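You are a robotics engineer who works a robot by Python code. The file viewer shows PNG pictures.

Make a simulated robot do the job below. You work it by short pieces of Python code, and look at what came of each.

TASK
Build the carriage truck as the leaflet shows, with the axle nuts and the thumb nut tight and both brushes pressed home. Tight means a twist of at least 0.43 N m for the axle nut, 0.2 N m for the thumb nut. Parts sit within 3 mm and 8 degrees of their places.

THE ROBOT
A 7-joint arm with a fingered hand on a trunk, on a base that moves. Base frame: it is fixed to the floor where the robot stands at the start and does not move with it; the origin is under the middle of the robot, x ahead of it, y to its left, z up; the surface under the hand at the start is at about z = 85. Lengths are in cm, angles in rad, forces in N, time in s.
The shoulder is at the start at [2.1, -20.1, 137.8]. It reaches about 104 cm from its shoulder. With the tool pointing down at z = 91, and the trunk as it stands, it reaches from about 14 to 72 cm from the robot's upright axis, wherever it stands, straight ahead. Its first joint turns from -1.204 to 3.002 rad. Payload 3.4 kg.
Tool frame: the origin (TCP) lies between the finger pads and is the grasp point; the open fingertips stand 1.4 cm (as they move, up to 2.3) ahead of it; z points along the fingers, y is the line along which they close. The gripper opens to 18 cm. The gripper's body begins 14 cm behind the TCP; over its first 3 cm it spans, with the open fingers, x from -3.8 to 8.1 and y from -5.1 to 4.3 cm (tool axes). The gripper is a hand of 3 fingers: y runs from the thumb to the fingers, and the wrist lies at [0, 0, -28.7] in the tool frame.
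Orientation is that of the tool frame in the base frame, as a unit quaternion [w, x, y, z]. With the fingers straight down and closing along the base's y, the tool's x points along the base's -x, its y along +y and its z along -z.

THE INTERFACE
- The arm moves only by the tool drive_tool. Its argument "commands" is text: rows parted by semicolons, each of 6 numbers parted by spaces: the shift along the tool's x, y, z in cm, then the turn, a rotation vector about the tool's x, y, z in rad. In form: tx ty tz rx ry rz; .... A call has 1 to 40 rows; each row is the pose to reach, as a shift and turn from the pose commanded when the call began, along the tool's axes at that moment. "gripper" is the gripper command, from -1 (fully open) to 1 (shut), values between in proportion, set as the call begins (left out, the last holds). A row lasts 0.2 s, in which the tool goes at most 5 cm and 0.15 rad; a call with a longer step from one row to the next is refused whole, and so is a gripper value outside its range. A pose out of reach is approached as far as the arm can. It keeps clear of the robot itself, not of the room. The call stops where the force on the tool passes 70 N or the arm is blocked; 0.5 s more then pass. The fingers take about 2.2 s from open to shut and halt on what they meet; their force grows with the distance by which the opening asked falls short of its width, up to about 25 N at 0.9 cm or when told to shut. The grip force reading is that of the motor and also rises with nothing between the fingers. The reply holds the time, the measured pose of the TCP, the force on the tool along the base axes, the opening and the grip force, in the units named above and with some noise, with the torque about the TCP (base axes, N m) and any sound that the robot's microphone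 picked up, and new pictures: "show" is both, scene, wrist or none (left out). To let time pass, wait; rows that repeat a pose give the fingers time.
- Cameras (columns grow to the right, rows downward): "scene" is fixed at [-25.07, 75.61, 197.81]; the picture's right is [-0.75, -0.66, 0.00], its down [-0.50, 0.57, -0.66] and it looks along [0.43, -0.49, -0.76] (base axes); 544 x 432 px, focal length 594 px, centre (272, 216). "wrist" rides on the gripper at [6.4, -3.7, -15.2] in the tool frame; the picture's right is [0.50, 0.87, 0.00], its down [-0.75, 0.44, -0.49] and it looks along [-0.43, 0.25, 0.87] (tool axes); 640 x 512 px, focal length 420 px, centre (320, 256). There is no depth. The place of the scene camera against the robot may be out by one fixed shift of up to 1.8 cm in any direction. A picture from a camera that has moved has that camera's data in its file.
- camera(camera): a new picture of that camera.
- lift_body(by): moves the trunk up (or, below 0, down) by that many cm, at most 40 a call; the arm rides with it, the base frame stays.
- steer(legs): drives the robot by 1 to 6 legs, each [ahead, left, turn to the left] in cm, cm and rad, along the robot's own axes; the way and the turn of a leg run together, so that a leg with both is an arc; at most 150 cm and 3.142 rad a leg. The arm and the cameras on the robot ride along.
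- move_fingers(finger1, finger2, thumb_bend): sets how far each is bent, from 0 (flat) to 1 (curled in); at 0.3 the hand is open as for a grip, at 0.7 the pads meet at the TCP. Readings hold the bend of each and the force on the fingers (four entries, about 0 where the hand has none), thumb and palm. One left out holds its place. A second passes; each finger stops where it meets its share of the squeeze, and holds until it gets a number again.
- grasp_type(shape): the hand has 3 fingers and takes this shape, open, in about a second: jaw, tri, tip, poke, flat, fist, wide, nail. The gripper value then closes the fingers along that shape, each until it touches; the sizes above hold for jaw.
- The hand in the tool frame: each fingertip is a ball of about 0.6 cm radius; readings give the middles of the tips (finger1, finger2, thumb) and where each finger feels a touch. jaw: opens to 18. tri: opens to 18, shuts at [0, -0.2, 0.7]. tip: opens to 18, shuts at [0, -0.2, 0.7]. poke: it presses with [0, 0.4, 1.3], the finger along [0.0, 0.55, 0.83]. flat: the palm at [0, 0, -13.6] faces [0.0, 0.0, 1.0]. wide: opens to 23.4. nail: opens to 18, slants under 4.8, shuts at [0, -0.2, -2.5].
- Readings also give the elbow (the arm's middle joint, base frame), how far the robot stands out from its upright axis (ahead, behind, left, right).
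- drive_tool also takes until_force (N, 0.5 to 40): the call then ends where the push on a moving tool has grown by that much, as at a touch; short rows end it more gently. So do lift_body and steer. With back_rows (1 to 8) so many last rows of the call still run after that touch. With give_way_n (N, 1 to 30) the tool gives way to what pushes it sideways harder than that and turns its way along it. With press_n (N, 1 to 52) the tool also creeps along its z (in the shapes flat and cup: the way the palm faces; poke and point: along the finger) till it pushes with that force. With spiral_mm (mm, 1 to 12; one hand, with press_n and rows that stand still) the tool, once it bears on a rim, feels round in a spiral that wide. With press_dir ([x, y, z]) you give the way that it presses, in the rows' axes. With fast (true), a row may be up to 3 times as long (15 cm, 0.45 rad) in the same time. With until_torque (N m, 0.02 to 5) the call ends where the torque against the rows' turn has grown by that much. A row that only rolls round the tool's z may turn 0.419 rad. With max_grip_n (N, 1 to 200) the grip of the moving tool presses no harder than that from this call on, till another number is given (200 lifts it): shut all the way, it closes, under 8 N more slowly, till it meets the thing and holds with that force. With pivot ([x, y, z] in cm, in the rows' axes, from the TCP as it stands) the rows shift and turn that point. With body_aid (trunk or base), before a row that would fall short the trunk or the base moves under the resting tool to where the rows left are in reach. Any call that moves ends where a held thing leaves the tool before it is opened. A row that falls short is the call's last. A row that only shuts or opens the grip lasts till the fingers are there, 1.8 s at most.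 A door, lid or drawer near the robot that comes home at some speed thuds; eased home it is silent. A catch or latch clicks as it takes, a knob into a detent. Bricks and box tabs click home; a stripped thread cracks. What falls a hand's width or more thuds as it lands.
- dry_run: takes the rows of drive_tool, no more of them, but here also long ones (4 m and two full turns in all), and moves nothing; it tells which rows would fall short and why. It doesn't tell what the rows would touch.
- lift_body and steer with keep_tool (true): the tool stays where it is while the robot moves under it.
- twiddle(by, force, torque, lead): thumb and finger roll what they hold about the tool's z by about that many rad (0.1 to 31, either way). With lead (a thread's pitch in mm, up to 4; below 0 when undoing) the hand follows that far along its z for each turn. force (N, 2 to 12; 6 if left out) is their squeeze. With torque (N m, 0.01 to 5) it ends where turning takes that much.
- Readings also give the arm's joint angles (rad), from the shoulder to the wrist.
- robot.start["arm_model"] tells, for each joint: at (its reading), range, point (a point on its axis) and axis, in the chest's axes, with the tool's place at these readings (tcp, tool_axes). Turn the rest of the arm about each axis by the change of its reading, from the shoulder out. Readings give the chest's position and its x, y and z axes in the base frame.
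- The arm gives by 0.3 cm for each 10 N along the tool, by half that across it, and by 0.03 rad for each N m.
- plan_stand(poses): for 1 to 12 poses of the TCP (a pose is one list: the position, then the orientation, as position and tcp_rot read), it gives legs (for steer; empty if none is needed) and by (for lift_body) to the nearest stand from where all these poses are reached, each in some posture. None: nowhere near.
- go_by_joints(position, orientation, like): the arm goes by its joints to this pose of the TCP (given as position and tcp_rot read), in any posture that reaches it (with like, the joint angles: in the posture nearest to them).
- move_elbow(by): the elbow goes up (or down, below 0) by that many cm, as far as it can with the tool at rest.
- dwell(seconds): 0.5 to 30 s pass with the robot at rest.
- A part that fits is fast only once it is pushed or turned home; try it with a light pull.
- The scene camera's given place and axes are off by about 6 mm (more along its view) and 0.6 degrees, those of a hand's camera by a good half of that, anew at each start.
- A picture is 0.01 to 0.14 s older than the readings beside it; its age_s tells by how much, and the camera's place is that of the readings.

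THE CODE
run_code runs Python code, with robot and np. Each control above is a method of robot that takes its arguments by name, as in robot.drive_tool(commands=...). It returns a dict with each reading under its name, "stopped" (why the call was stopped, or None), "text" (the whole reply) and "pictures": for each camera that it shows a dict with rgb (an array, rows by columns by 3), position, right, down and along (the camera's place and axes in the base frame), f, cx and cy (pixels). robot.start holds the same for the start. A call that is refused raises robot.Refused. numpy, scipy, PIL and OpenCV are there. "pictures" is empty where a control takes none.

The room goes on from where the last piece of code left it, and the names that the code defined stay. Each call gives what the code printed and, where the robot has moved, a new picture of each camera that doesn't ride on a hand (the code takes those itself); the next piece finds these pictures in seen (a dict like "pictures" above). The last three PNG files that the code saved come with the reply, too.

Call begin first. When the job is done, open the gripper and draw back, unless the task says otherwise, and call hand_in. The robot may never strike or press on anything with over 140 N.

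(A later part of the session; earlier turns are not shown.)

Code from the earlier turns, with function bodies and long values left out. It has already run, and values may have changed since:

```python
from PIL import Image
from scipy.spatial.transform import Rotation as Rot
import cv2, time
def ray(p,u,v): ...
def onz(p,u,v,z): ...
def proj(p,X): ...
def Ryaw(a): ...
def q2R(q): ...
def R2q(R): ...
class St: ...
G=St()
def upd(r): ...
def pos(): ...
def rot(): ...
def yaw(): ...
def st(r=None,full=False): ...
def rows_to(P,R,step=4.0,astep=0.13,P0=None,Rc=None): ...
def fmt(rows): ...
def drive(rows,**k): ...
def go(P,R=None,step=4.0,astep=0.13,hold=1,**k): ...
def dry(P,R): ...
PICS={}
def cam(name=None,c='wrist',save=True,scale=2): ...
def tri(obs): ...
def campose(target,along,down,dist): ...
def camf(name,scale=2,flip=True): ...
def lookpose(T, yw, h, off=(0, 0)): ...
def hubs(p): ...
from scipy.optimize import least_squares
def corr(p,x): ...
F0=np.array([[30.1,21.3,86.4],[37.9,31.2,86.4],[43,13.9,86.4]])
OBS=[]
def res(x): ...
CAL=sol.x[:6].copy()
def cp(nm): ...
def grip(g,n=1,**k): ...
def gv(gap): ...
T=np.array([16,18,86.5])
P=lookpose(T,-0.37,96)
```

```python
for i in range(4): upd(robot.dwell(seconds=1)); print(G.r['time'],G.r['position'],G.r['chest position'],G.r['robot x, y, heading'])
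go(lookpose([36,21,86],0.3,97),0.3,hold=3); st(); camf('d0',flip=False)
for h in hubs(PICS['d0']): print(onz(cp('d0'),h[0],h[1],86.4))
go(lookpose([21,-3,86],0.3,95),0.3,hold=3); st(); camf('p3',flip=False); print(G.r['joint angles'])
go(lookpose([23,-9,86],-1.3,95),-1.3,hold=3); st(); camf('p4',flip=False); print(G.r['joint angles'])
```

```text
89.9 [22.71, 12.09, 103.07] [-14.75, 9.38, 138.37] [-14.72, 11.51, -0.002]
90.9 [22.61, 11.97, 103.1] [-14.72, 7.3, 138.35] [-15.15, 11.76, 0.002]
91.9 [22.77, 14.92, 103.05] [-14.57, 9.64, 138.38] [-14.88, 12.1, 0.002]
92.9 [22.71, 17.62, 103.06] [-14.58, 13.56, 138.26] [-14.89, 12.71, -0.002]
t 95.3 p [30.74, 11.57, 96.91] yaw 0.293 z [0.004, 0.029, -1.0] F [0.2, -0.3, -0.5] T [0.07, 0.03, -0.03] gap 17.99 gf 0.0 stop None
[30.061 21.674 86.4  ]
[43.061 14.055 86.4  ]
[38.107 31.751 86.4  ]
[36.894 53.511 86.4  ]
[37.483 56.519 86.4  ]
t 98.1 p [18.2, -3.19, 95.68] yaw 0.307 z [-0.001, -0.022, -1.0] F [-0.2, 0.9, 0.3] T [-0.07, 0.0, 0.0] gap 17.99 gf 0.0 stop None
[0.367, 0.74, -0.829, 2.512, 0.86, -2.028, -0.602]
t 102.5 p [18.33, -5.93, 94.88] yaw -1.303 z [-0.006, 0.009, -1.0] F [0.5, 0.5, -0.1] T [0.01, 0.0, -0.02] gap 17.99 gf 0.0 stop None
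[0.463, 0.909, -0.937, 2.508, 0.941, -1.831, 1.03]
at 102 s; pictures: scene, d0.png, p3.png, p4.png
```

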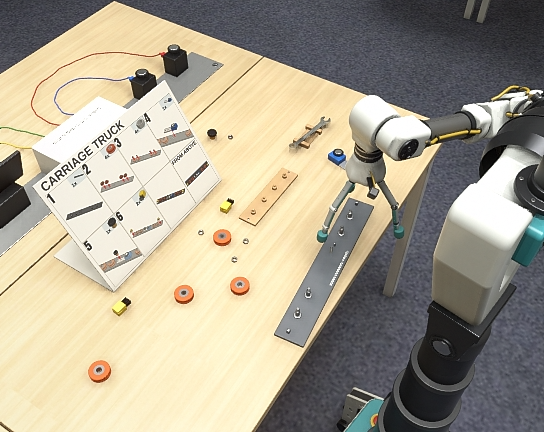

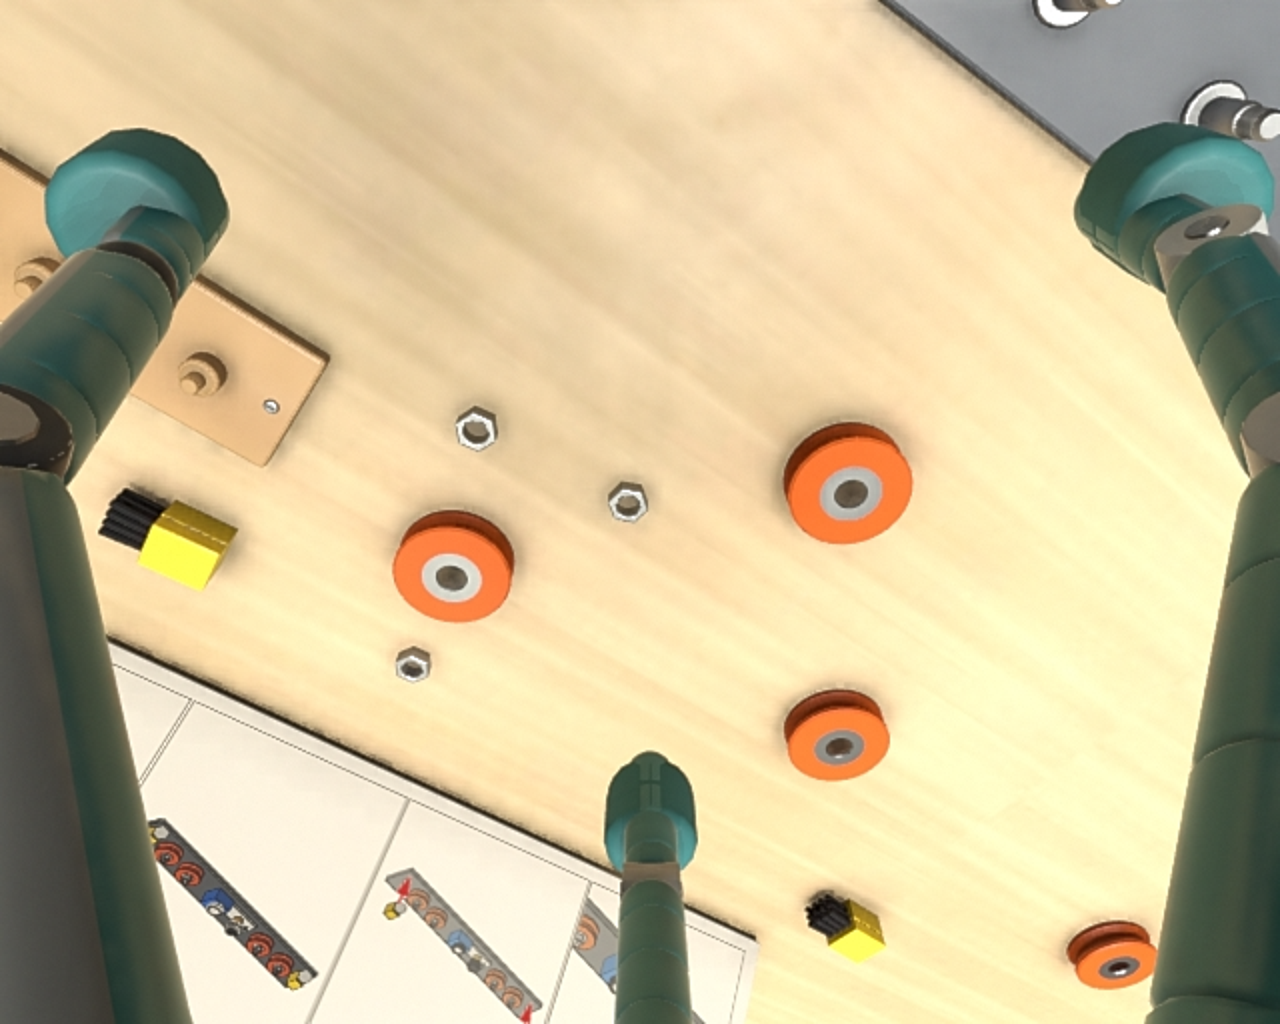

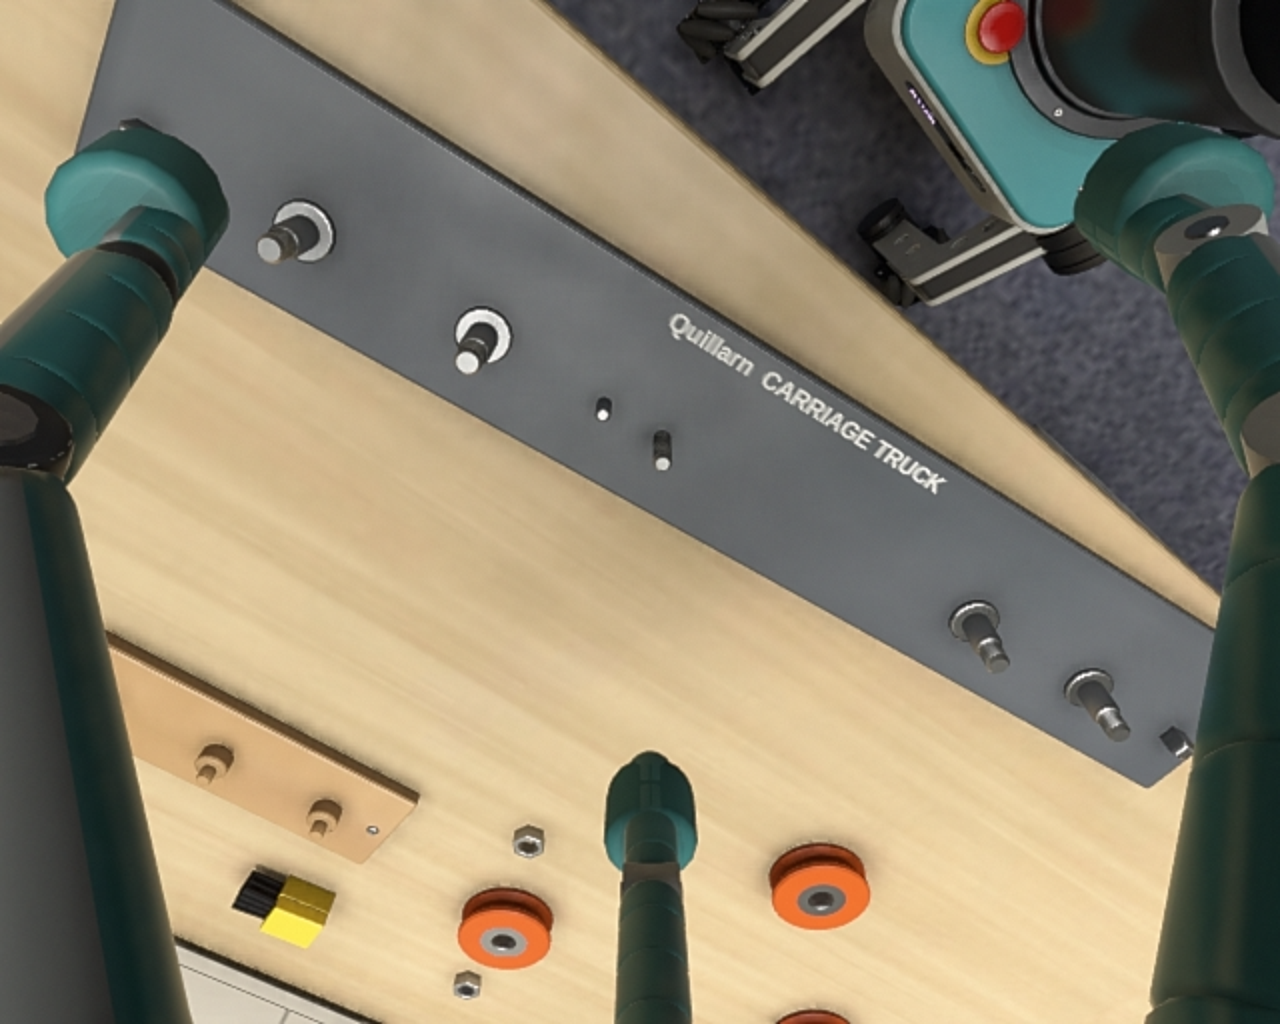

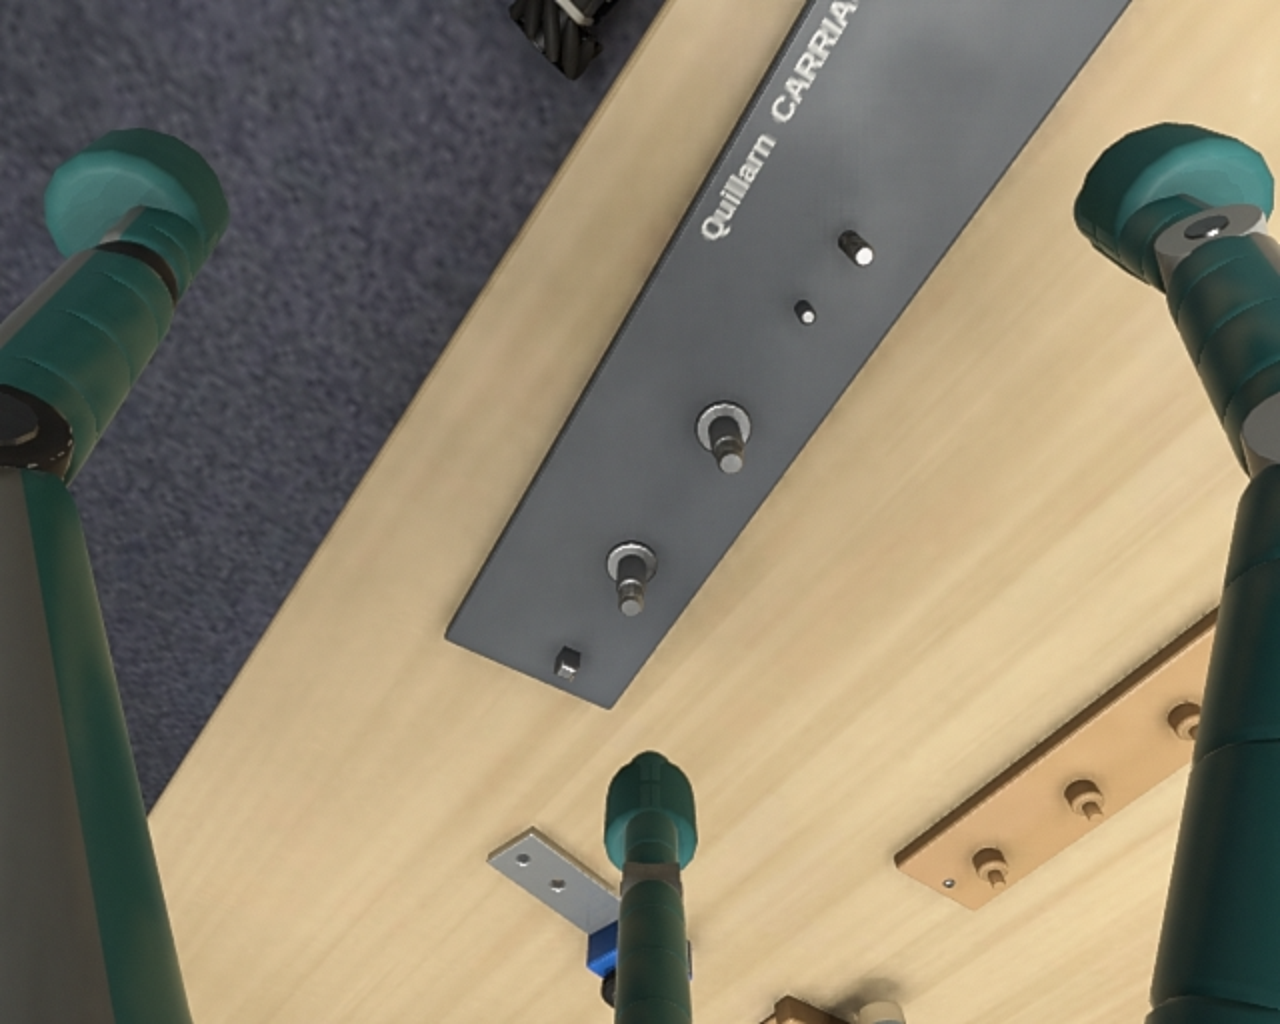

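```python
go([30,0,103],0.0); st()
for i in range(24): upd(robot.dwell(seconds=0.7)); print(G.r['time'],G.r['position'],G.r['chest position'],G.r['robot x, y, heading'])
print(G.r['joint angles'],G.r['elbow'])
```

```text
t 105.8 p [30.07, -0.17, 102.78] yaw 0.000 z [-0.002, 0.0, -1.0] F [0.1, 0.1, 0.4] T [0.0, -0.02, -0.02] gap 17.99 gf 0.1 stop None
106.5 [30.07, -0.17, 102.79] [-14.62, 11.48, 138.26] [-15.32, 12.08, 0.001]
107.2 [30.07, -0.16, 102.78] [-14.62, 11.48, 138.26] [-15.32, 12.08, 0.001]
107.9 [30.07, -0.16, 102.78] [-14.62, 11.48, 138.26] [-15.32, 12.08, 0.001]
108.6 [30.07, -0.16, 102.78] [-14.62, 11.48, 138.26] [-15.32, 12.08, 0.001]
109.3 [30.07, -0.17, 102.78] [-14.62, 11.48, 138.26] [-15.32, 12.08, 0.001]
110.0 [30.07, -0.17, 102.78] [-14.62, 11.48, 138.26] [-15.32, 12.08, 0.001]
110.7 [30.07, -0.16, 102.78] [-14.62, 11.48, 138.26] [-15.32, 12.08, 0.001]
111.4 [30.07, -0.16, 102.78] [-14.62, 11.48, 138.26] [-15.32, 12.08, 0.001]
112.1 [30.07, -0.17, 102.78] [-14.62, 11.48, 138.26] [-15.32, 12.08, 0.001]
112.8 [30.07, -0.16, 102.78] [-14.62, 11.48, 138.26] [-15.32, 12.08, 0.001]
113.5 [30.07, -0.16, 102.78] [-14.62, 11.48, 138.26] [-15.32, 12.08, 0.001]
114.2 [30.07, -0.16, 102.78] [-14.62, 11.48, 138.26] [-15.32, 12.08, 0.001]
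114.9 [30.07, -0.16, 102.78] [-14.62, 11.48, 138.26] [-15.32, 12.08, 0.001]
115.6 [30.07, -0.16, 102.78] [-14.62, 11.48, 138.26] [-15.32, 12.08, 0.001]
116.3 [30.07, -0.16, 102.78] [-14.62, 11.48, 138.26] [-15.32, 12.08, 0.001]
117.0 [30.07, -0.16, 102.78] [-14.62, 11.48, 138.26] [-15.32, 12.08, 0.001]
117.7 [30.07, -0.16, 102.78] [-14.62, 11.48, 138.26] [-15.32, 12.08, 0.001]
118.4 [30.07, -0.16, 102.78] [-14.62, 11.48, 138.26] [-15.32, 12.08, 0.001]
119.1 [30.07, -0.17, 102.78] [-14.62, 11.48, 138.26] [-15.32, 12.08, 0.001]
119.8 [30.07, -0.17, 102.78] [-14.62, 11.48, 138.26] [-15.32, 12.08, 0.001]
120.5 [30.07, -0.17, 102.78] [-14.62, 11.48, 138.26] [-15.32, 12.08, 0.001]
121.2 [30.07, -0.16, 102.78] [-14.62, 11.48, 138.26] [-15.32, 12.08, 0.001]
121.9 [30.07, -0.16, 102.78] [-14.62, 11.48, 138.26] [-15.32, 12.08, 0.001]
122.6 [30.07, -0.16, 102.78] [-14.62, 11.48, 138.26] [-15.32, 12.08, 0.001]
[1.105, 0.764, -1.246, 2.241, 1.297, -1.768, -0.175] [13.99, -32.55, 125.73]
at 123 s; pictures: scene
```

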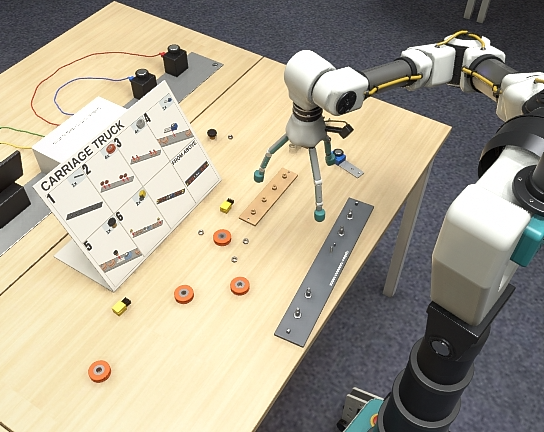

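```python
def settle(n=1): return upd(robot.dwell(seconds=0.5*n))
def view(name,P,yw,flip=False):
    go(P,yw,hold=2); settle(); st(); print('  j',G.r['joint angles']); return camf(name,flip=flip)[0]
view('q0',[15.5,16,93],0.9)
view('q1',[19,19,93],2.6)
view('q2',[20,19,93],-1.3+0) if False else None
view('q2',[26,-6,93],2.4)
```

```text
t 125.2 p [15.45, 16.03, 93.34] yaw 0.902 z [0.01, 0.003, -1.0] F [0.6, 0.0, -0.1] T [0.0, 0.0, -0.02] gap 17.99 gf 0.2 stop None
  j [0.998, 0.403, -1.627, 2.335, 0.983, -1.735, -0.576]
t 128.9 p [19.28, 19.04, 92.86] yaw 2.601 z [-0.006, 0.002, -1.0] F [0.1, -0.3, -0.2] T [0.01, 0.02, -0.02] gap 17.99 gf 0.0 stop None
  j [1.271, 0.316, -1.817, 2.192, 1.145, -1.471, -2.239]
t 131.6 p [25.68, -6.16, 92.92] yaw 2.396 z [-0.001, -0.002, -1.0] F [-0.7, -0.2, 0.0] T [0.04, -0.02, 0.0] gap 17.99 gf 0.1 stop None
  j [1.346, 0.963, -1.85, 2.307, 1.148, -1.33, -2.55]
at 132 s; pictures: scene, q0.png, q1.png, q2.png
```

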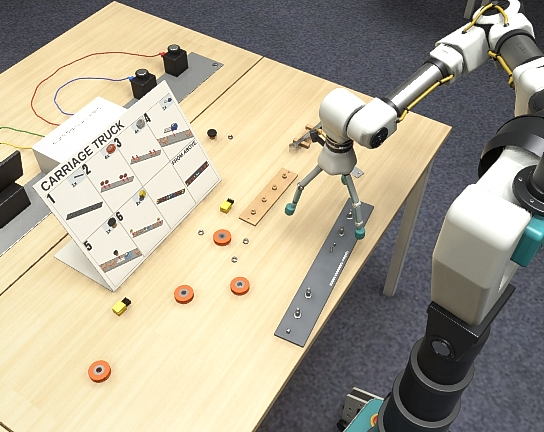

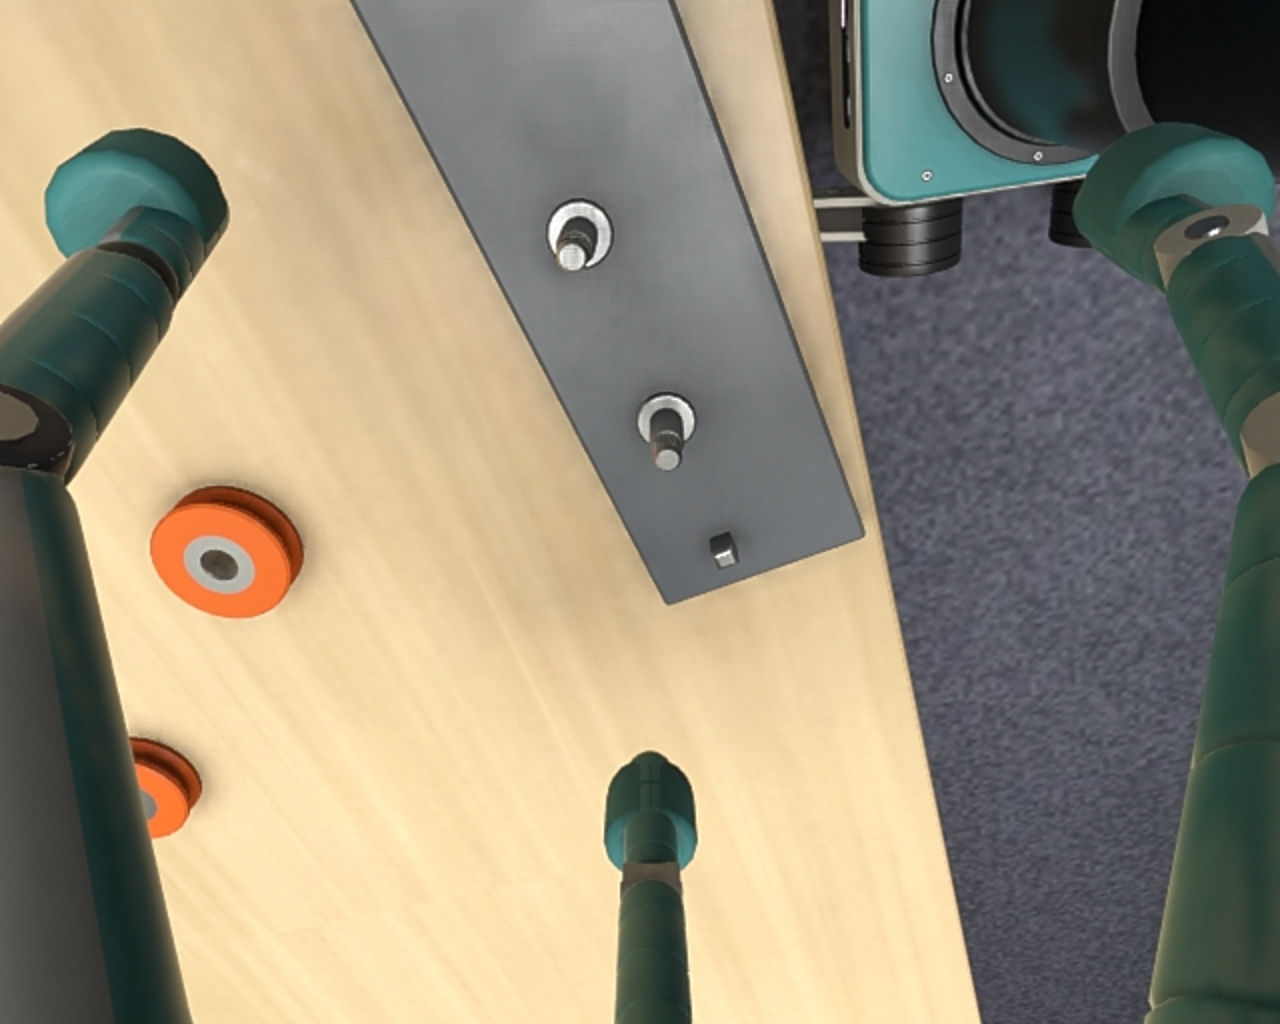

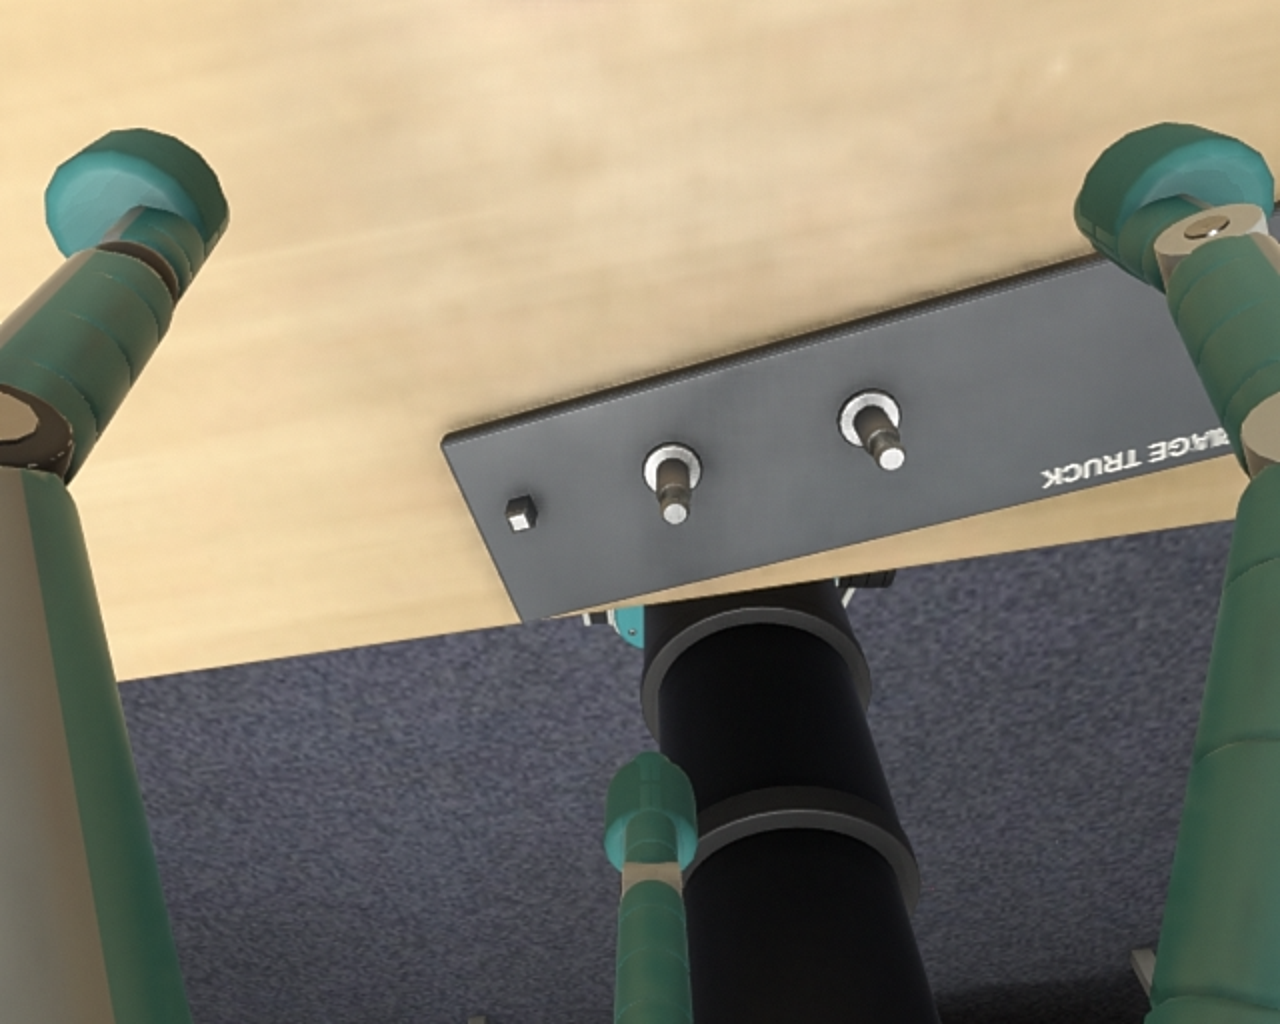

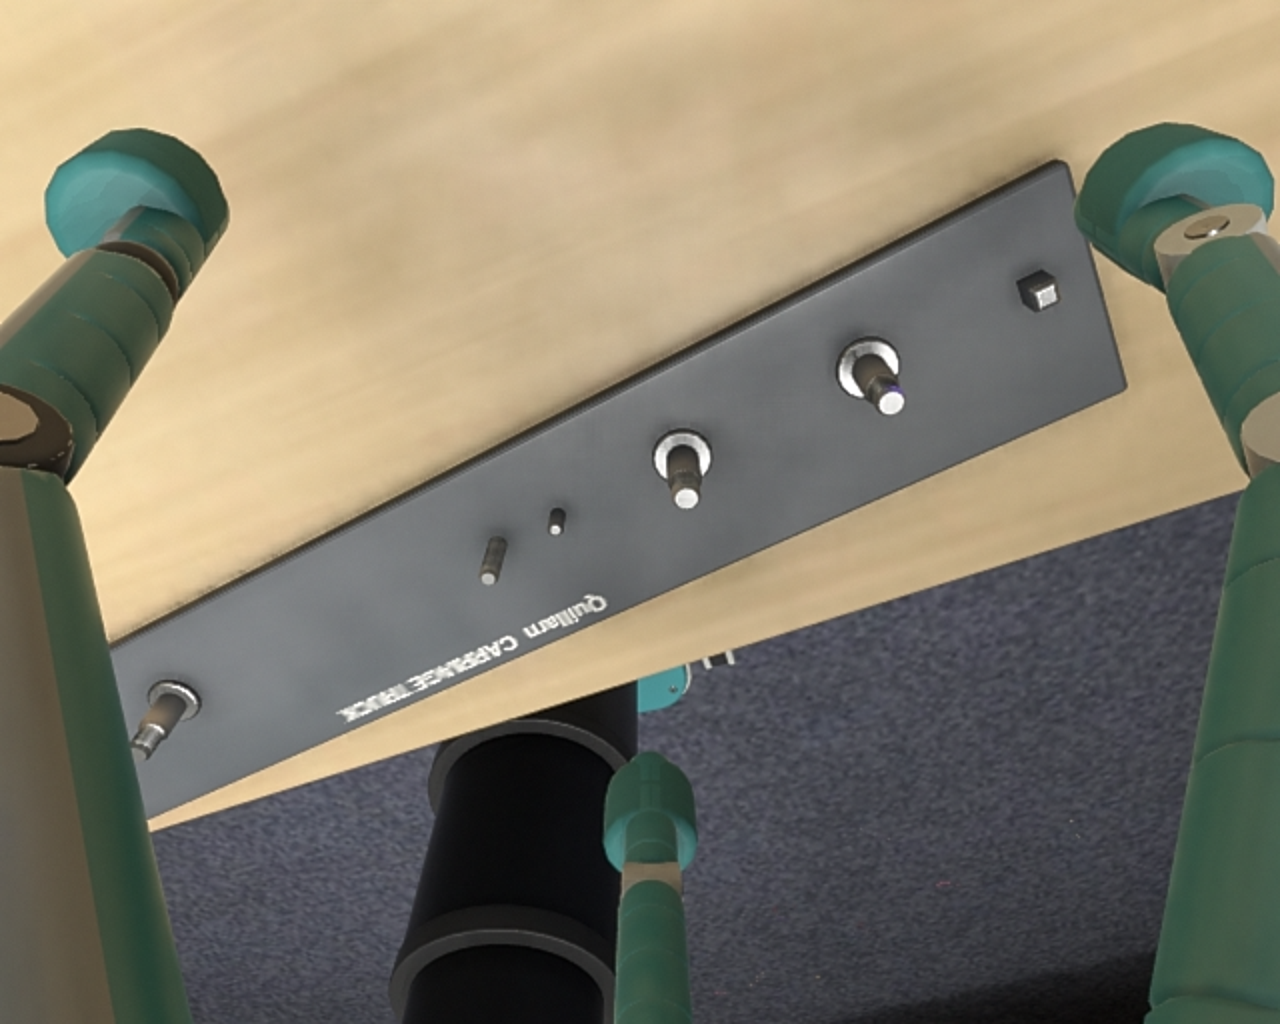

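```python
view('q3',[21.5,-8,93],0.3)
view('q4',[22,-5,93],-1.5)
view('q5',[16,20,93],-1.5)
```

```text
t 135.9 p [21.65, -7.84, 93.15] yaw 0.305 z [-0.001, 0.004, -1.0] F [0.7, -0.2, -0.4] T [0.03, 0.03, -0.04] gap 17.99 gf 0.0 stop None
  j [1.124, 1.065, -1.669, 2.412, 1.054, -1.419, -0.475]
t 139.7 p [21.91, -5.0, 92.88] yaw -1.504 z [-0.001, -0.004, -1.0] F [-0.2, 0.3, -1.6] T [0.0, -0.02, 0.0] gap 17.99 gf 0.0 stop None
  j [0.96, 0.969, -1.48, 2.395, 1.028, -1.548, 1.351]
t 142.6 p [16.09, 20.12, 93.08] yaw -1.504 z [0.003, 0.0, -1.0] F [0.3, 0.3, 0.6] T [0.0, -0.01, -0.01] gap 17.99 gf 0.1 stop None
  j [0.993, 0.293, -1.62, 2.234, 0.991, -1.742, 1.84]
at 143 s; pictures: scene, q3.png, q4.png, q5.png
```

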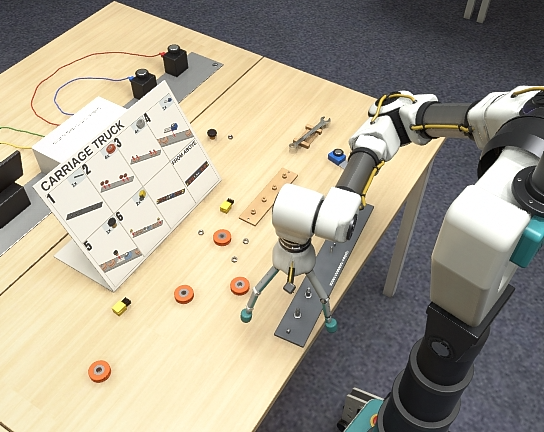

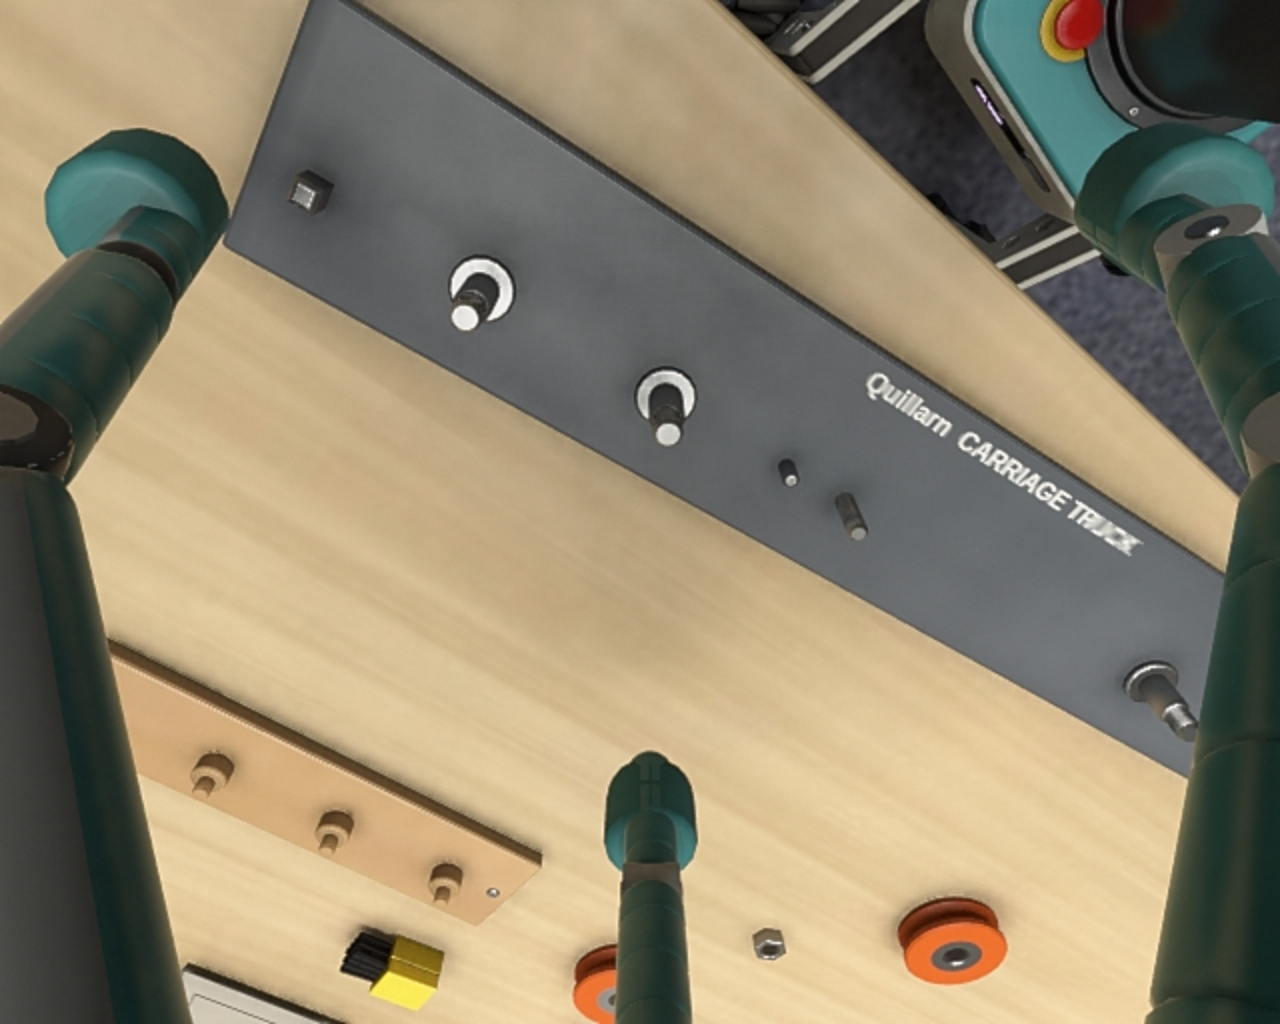

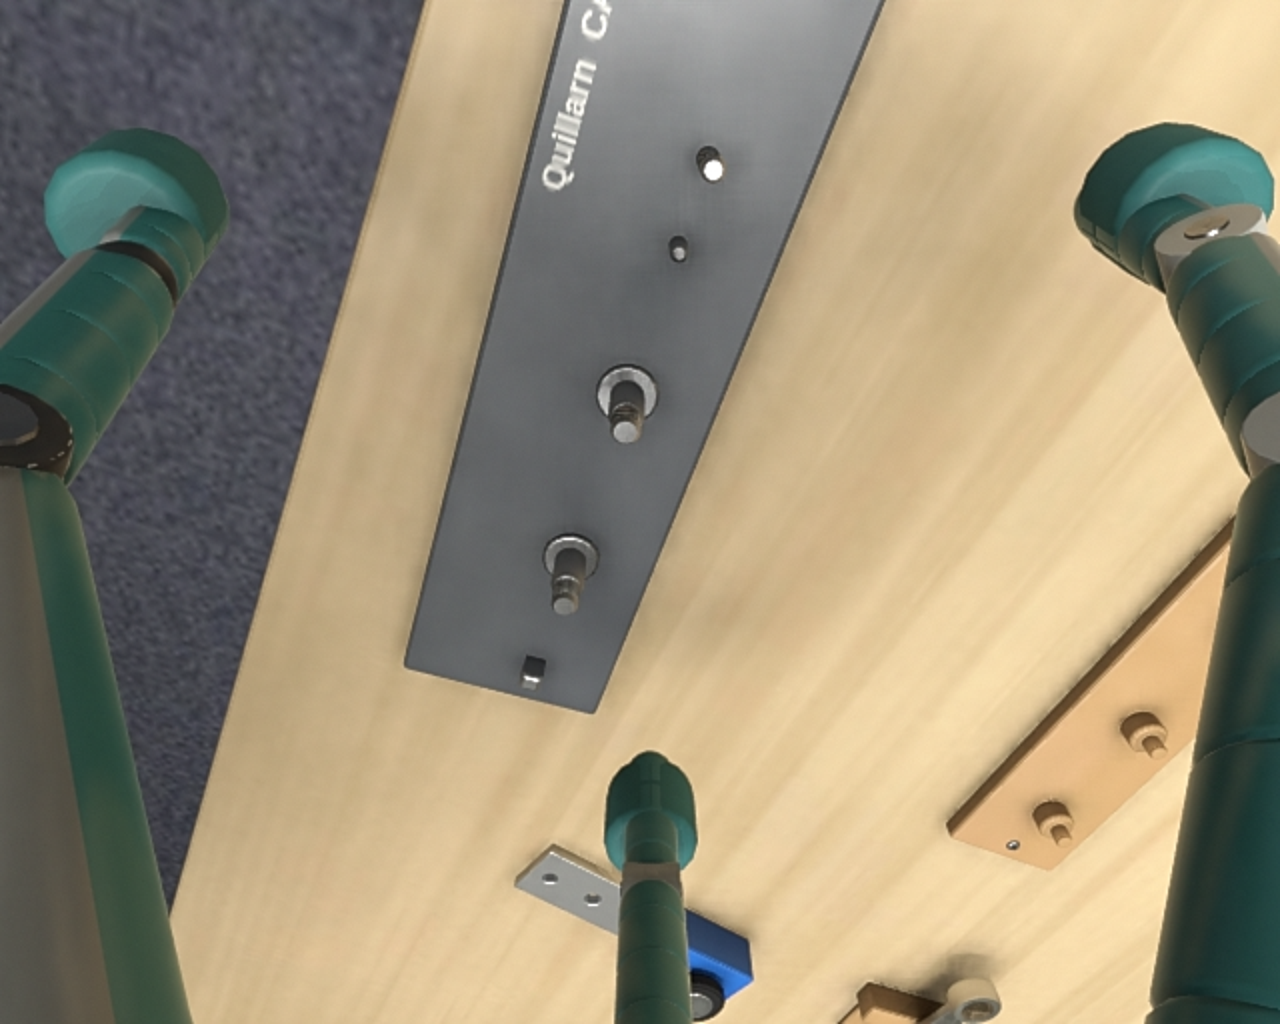

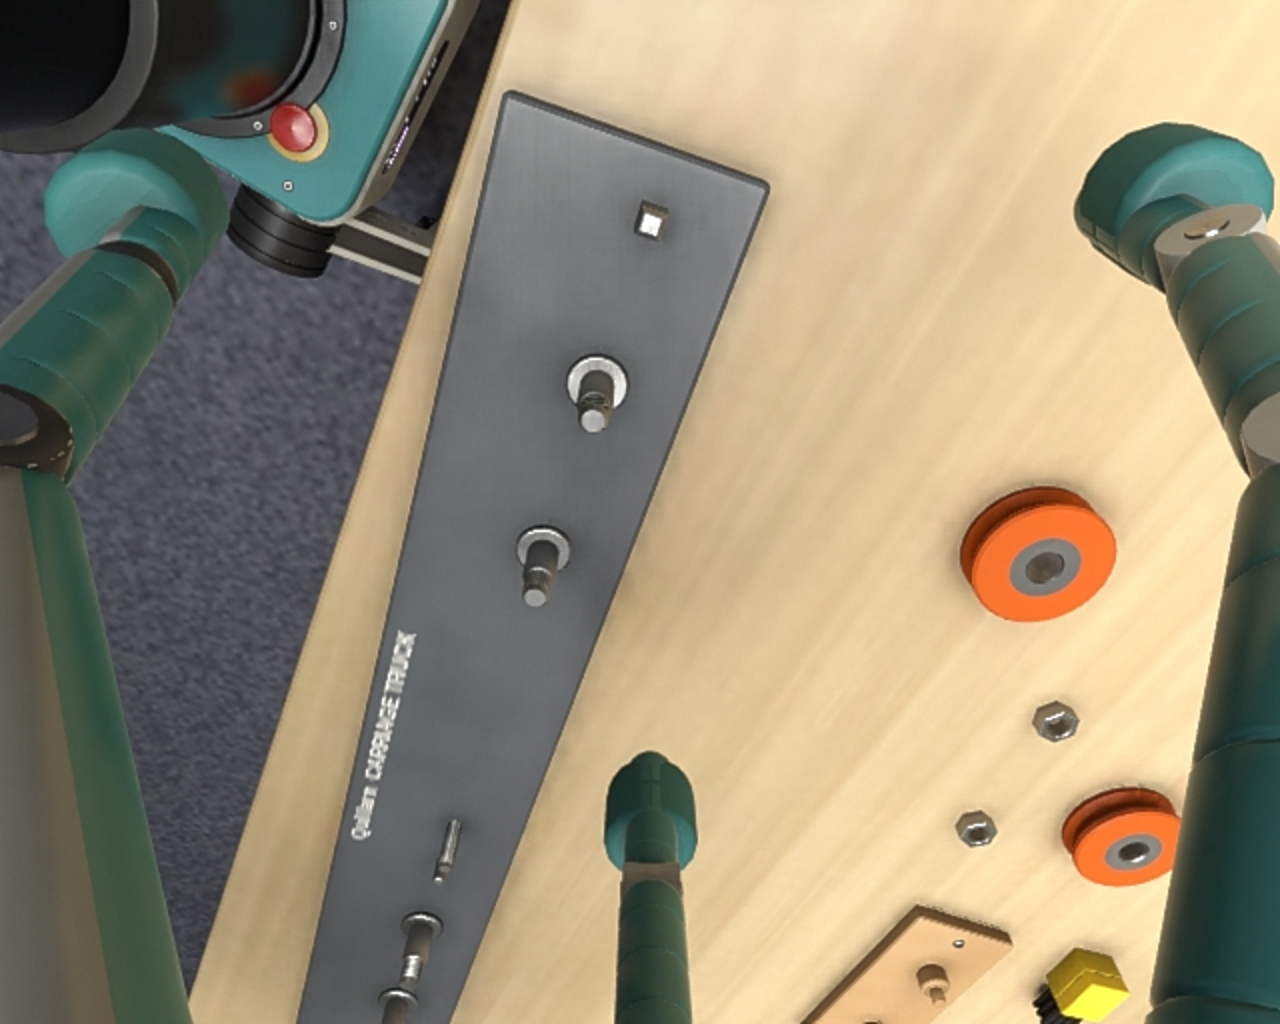

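```python
M={ # 2x pixel picks
'a1':dict(q0=(667,459),q1=(675,513),q5=(593,420.5),p0=(650.5,557),p1=(633.5,544)),
'a2':dict(q0=(570.5,257),q1=(891,459),q5=(535,597),p0=(568,397),p1=(810,466)),
'a3':dict(q2=(686,497),q3=(668,433),q4=(625,431),p2=(864,459)),
'a4':dict(q2=(891,402),q3=(465,317),q4=(565,605),p2=(1066,369)),
'stud':dict(q2=(488.5,578),q3=(858,533),q4=(713,170),p2=(664,537)),
'pin':dict(q2=(555,529),q3=(791.5,480),q4=(679,255),p2=(724.5,491.5)),
'sqL':dict(q0=(725,559),q1=(519.5,522),q5=(650.5,224),p0=(703,633),p1=(512,573)),
'sqR':dict(q2=(1046,296),q3=(304,195),q4=(530.5,683)),
'cL1':dict(q0=(668,603),q1=(443,443),q5=(768,188),p0=(654,668),p1=(437,517)),
'cL2':dict(q0=(864,536),q1=(523,623),q5=(505,95),p0=(826,609)),
'cR1':dict(q2=(1064,166),q3=(225,243),q4=(593,712)),
'cR2':dict(q2=(1127,386),q4=(405,665)),
'b1':dict(q0=(666,420),q1=(672.5,470),q5=(597,384)),
'b2':dict(q0=(580,234),q1=(869.5,419.5),q5=(544,550)),
'b3':dict(q2=(682,457),q3=(665.5,397),q4=(627.5,395)),
'b4':dict(q2=(868,369),q3=(482,290),q4=(571,557)),
}
for k,o in M.items():
    print(k,*tri([(cp(nm),u/2,v/2) for nm,(u,v) in o.items() if nm[0]=='q']), '| all',*tri([(cp(nm),u/2,v/2) for nm,(u,v) in o.items()]))
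```

```text
a1 [15.404 18.377 88.4  ] [0.08, 0.05, 0.04] | all [15.434 18.4   88.394] [0.11, 0.06, 0.03, 0.07, 0.1]
a2 [16.913 12.689 88.435] [0.07, 0.05, 0.03] | all [16.931 12.72  88.458] [0.08, 0.07, 0.01, 0.08, 0.06]
a3 [22.066 -6.43  88.37 ] [0.1, 0.03, 0.11] | all [22.099 -6.47  88.323] [0.11, 0.08, 0.12, 0.14]
a4 [ 23.586 -12.133  88.375] [0.13, 0.05, 0.14] | all [ 23.619 -12.176  88.339] [0.14, 0.09, 0.14, 0.13]
stud [20.381 -0.058 87.738] [0.09, 0.03, 0.1] | all [20.413 -0.097 87.679] [0.1, 0.08, 0.12, 0.18]
pin [20.96  -2.221 86.693] [0.08, 0.06, 0.11] | all [20.996 -2.26  86.624] [0.1, 0.12, 0.11, 0.18]
sqL [14.172 23.    86.631] [0.09, 0.07, 0.03] | all [14.201 23.015 86.639] [0.11, 0.07, 0.01, 0.08, 0.09]
sqR [ 24.791 -16.743  86.644] [0.13, 0.08, 0.14] | all [ 24.791 -16.743  86.644] [0.13, 0.08, 0.14]
cL1 [16.315 25.218 85.531] [0.13, 0.08, 0.06] | all [16.327 25.228 85.539] [0.14, 0.09, 0.05, 0.13, 0.12]
cL2 [ 9.646 23.447 85.688] [0.09, 0.04, 0.05] | all [ 9.658 23.447 85.707] [0.1, 0.05, 0.04, 0.02]
cR1 [ 27.722 -17.607  85.59 ] [0.14, 0.08, 0.15] | all [ 27.722 -17.607  85.59 ] [0.14, 0.08, 0.15]
cR2 [ 21.128 -19.486  85.521] [0.17, 0.17] | all [ 21.128 -19.486  85.521] [0.17, 0.17]
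b1 [15.39  18.367 85.839] [0.1, 0.06, 0.06] | all [15.39  18.367 85.839] [0.1, 0.06, 0.06]
b2 [16.898 12.684 85.901] [0.11, 0.08, 0.06] | all [16.898 12.684 85.901] [0.11, 0.08, 0.06]
b3 [22.073 -6.428 85.904] [0.11, 0.05, 0.13] | all [22.073 -6.428 85.904] [0.11, 0.05, 0.13]
b4 [ 23.566 -12.111  85.892] [0.15, 0.03, 0.15] | all [ 23.566 -12.111  85.892] [0.15, 0.03, 0.15]
at 143 s; pictures: none, as the robot has not moved
```

```python
keys=list(M.keys()); X0=[tri([(cp(nm),u/2,v/2) for nm,(u,v) in M[k].items()])[0] for k in keys]
OB2=[(nm,i,u/2,v/2) for i,k in enumerate(keys) for nm,(u,v) in M[k].items()]+[(nm,len(keys)+k,u,v) for nm,k,u,v in OBS]
for nm in ['q0','q5']:
    for h in hubs(PICS[nm]):
        X=onz(cp(nm),h[0],h[1],86.4); d=np.linalg.norm(F0-X,axis=1)
        if d.min()<1: OB2.append((nm,len(keys)+d.argmin(),h[0],h[1]))
names=sorted(set(o[0] for o in OB2)); X0=np.vstack([X0,F0]); NF=len(X0)
def res2(x):
    Fp=x[7:7+3*NF].reshape(-1,3); D=x[7+3*NF:].reshape(-1,3); cams={}
    for i,nm in enumerate(names):
        q=corr(PICS[nm],x[:7]); q['position']=q['position']+D[i]; cams[nm]=q
    return np.r_[np.concatenate([(proj(cams[nm],Fp[k])-[u,v])/0.4 for nm,k,u,v in OB2]),x[:3]/0.3,x[3:6]/0.006,x[6]/0.003,D.ravel()/0.07]
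sol=least_squares(res2,np.r_[CAL,0,X0.ravel(),np.zeros(3*len(names))])
np.set_printoptions(precision=4); print(sol.x[:7]); np.set_printoptions(precision=2)
print('rms',np.sqrt(np.mean(sol.fun[:2*len(OB2)]**2))*0.4)
Fp=sol.x[7:7+3*NF].reshape(-1,3)
for k,X in zip(keys+['w3','w2','w4'],Fp): print(k,X)
for nm,d in zip(names,sol.x[7+3*NF:].reshape(-1,3)): print(nm,d)
```

```text
[-0.1443 -0.0598 -0.0629 -0.0037 -0.0045  0.0013 -0.0015]
rms 0.17341459953369867
a1 [15.47 18.4  88.55]
a2 [16.99 12.84 88.6 ]
a3 [22.15 -6.45 88.44]
a4 [ 23.69 -12.04  88.47]
stud [20.43 -0.2  87.76]
pin [21.02 -2.33 86.74]
sqL [14.21 22.92 86.8 ]
sqR [ 24.91 -16.56  86.74]
cL1 [16.29 25.11 85.72]
cL2 [ 9.76 23.31 85.81]
cR1 [ 27.8  -17.39  85.71]
cR2 [ 21.29 -19.32  85.56]
b1 [15.45 18.39 86.02]
b2 [16.98 12.83 86.07]
b3 [22.15 -6.45 85.99]
b4 [ 23.67 -12.02  86.  ]
w3 [30.14 21.13 86.44]
w2 [37.98 31.1  86.44]
w4 [43.05 13.73 86.41]
c0 [0.07 0.   0.02]
c1 [-0.09 -0.02  0.01]
c2 [ 0.05 -0.07  0.01]
c3 [ 0.02 -0.1   0.02]
c4 [-0.03  0.    0.01]
c5 [-0.1   0.   -0.06]
c6 [ 0.16  0.03 -0.04]
l1 [-0.07  0.11  0.  ]
p0 [ 0.02 -0.03  0.02]
p1 [-0.08  0.01  0.06]
p2 [-0.1  -0.    0.07]
q0 [ 0.07 -0.02 -0.  ]
q1 [-0.03  0.   -0.03]
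q2 [ 0.09  0.01 -0.12]
q3 [ 0.03 -0.02 -0.03]
q4 [-0.02  0.01  0.08]
q5 [ 0.02  0.08 -0.01]
at 143 s; pictures: none, as the robot has not moved
```

```python
CAL=sol.x[:7].copy(); FP={k:X.copy() for k,X in zip(keys+['w3','w2','w4'],Fp)}
ZT=85.05
def fine(P,R,tol=0.04,n=4,**k):
    if np.isscalar(R): R=Ryaw(R)
    P=np.array(P,float)
    for i in range(n):
        e=np.linalg.norm(P-pos()); a=np.linalg.norm(Rot.from_matrix(rot().T@R).as_rotvec())
        if e<tol and a<0.005: break
        r=go(P,R,hold=2,**k)
        if r['stopped']: break
    return np.round(pos()-P,2)
def crop(nm,c,w=80,sc=6,marks=(),name=None):
    p=cp(nm); 
    if len(c)==3: c=proj(p,c)
    x0=int(round(c[0]-w)); y0=int(round(c[1]-w))
    im=Image.fromarray(p['rgb']).crop((x0,y0,x0+2*w,y0+2*w)).resize((2*w*sc,2*w*sc),Image.BICUBIC); a=np.array(im)
    for m in marks:
        m=np.array(m,float)
        if m.ndim==1:
            q=(proj(p,m)-[x0,y0])*sc; cv2.drawMarker(a,(int(q[0]),int(q[1])),(0,255,0),cv2.MARKER_CROSS,14,1)
        else:
            q=np.array([(proj(p,X)-[x0,y0])*sc for X in m]); cv2.polylines(a,[np.round(q).astype(np.int32)],True,(0,255,255),1,cv2.LINE_AA)
    Image.fromarray(a).save((name or (nm+'_c'))+'.png'); print('crop',nm,'origin',x0,y0,'scale',sc); return x0,y0,sc
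def circ(C,r,n=48,ph=0): 
    t=np.linspace(0,2*np.pi,n,endpoint=False)+ph; return np.array(C)+np.stack([r*np.cos(t),r*np.sin(t),0*t],1)
go([24,20,95],-0.26); grip(gv(6.5),2)
go([30.14,21.13,91],-0.26); print(fine([30.14,21.13,91],-0.26)); st()
camf('g0',flip=False)
for h in hubs(PICS['g0']): print(onz(cp('g0'),h[0],h[1],86.43))
crop('g0',FP['w3'],marks=[circ(FP['w3'],2.1),circ(FP['w3'],0.53)])
```

```text
[ 0.01  0.06 -0.17]
t 151.5 p [30.15, 21.19, 90.83] yaw -0.265 z [0.002, -0.0, -1.0] F [-0.9, -0.1, -0.1] T [0.02, -0.02, 0.0] gap 6.42 gf 0.1 stop None
[30.11 21.14 86.43]
[37.93 31.08 86.43]
[43.01 13.75 86.43]
crop g0 origin 244 112 scale 6
at 152 s; pictures: scene, g0.png, g0_c.png
```

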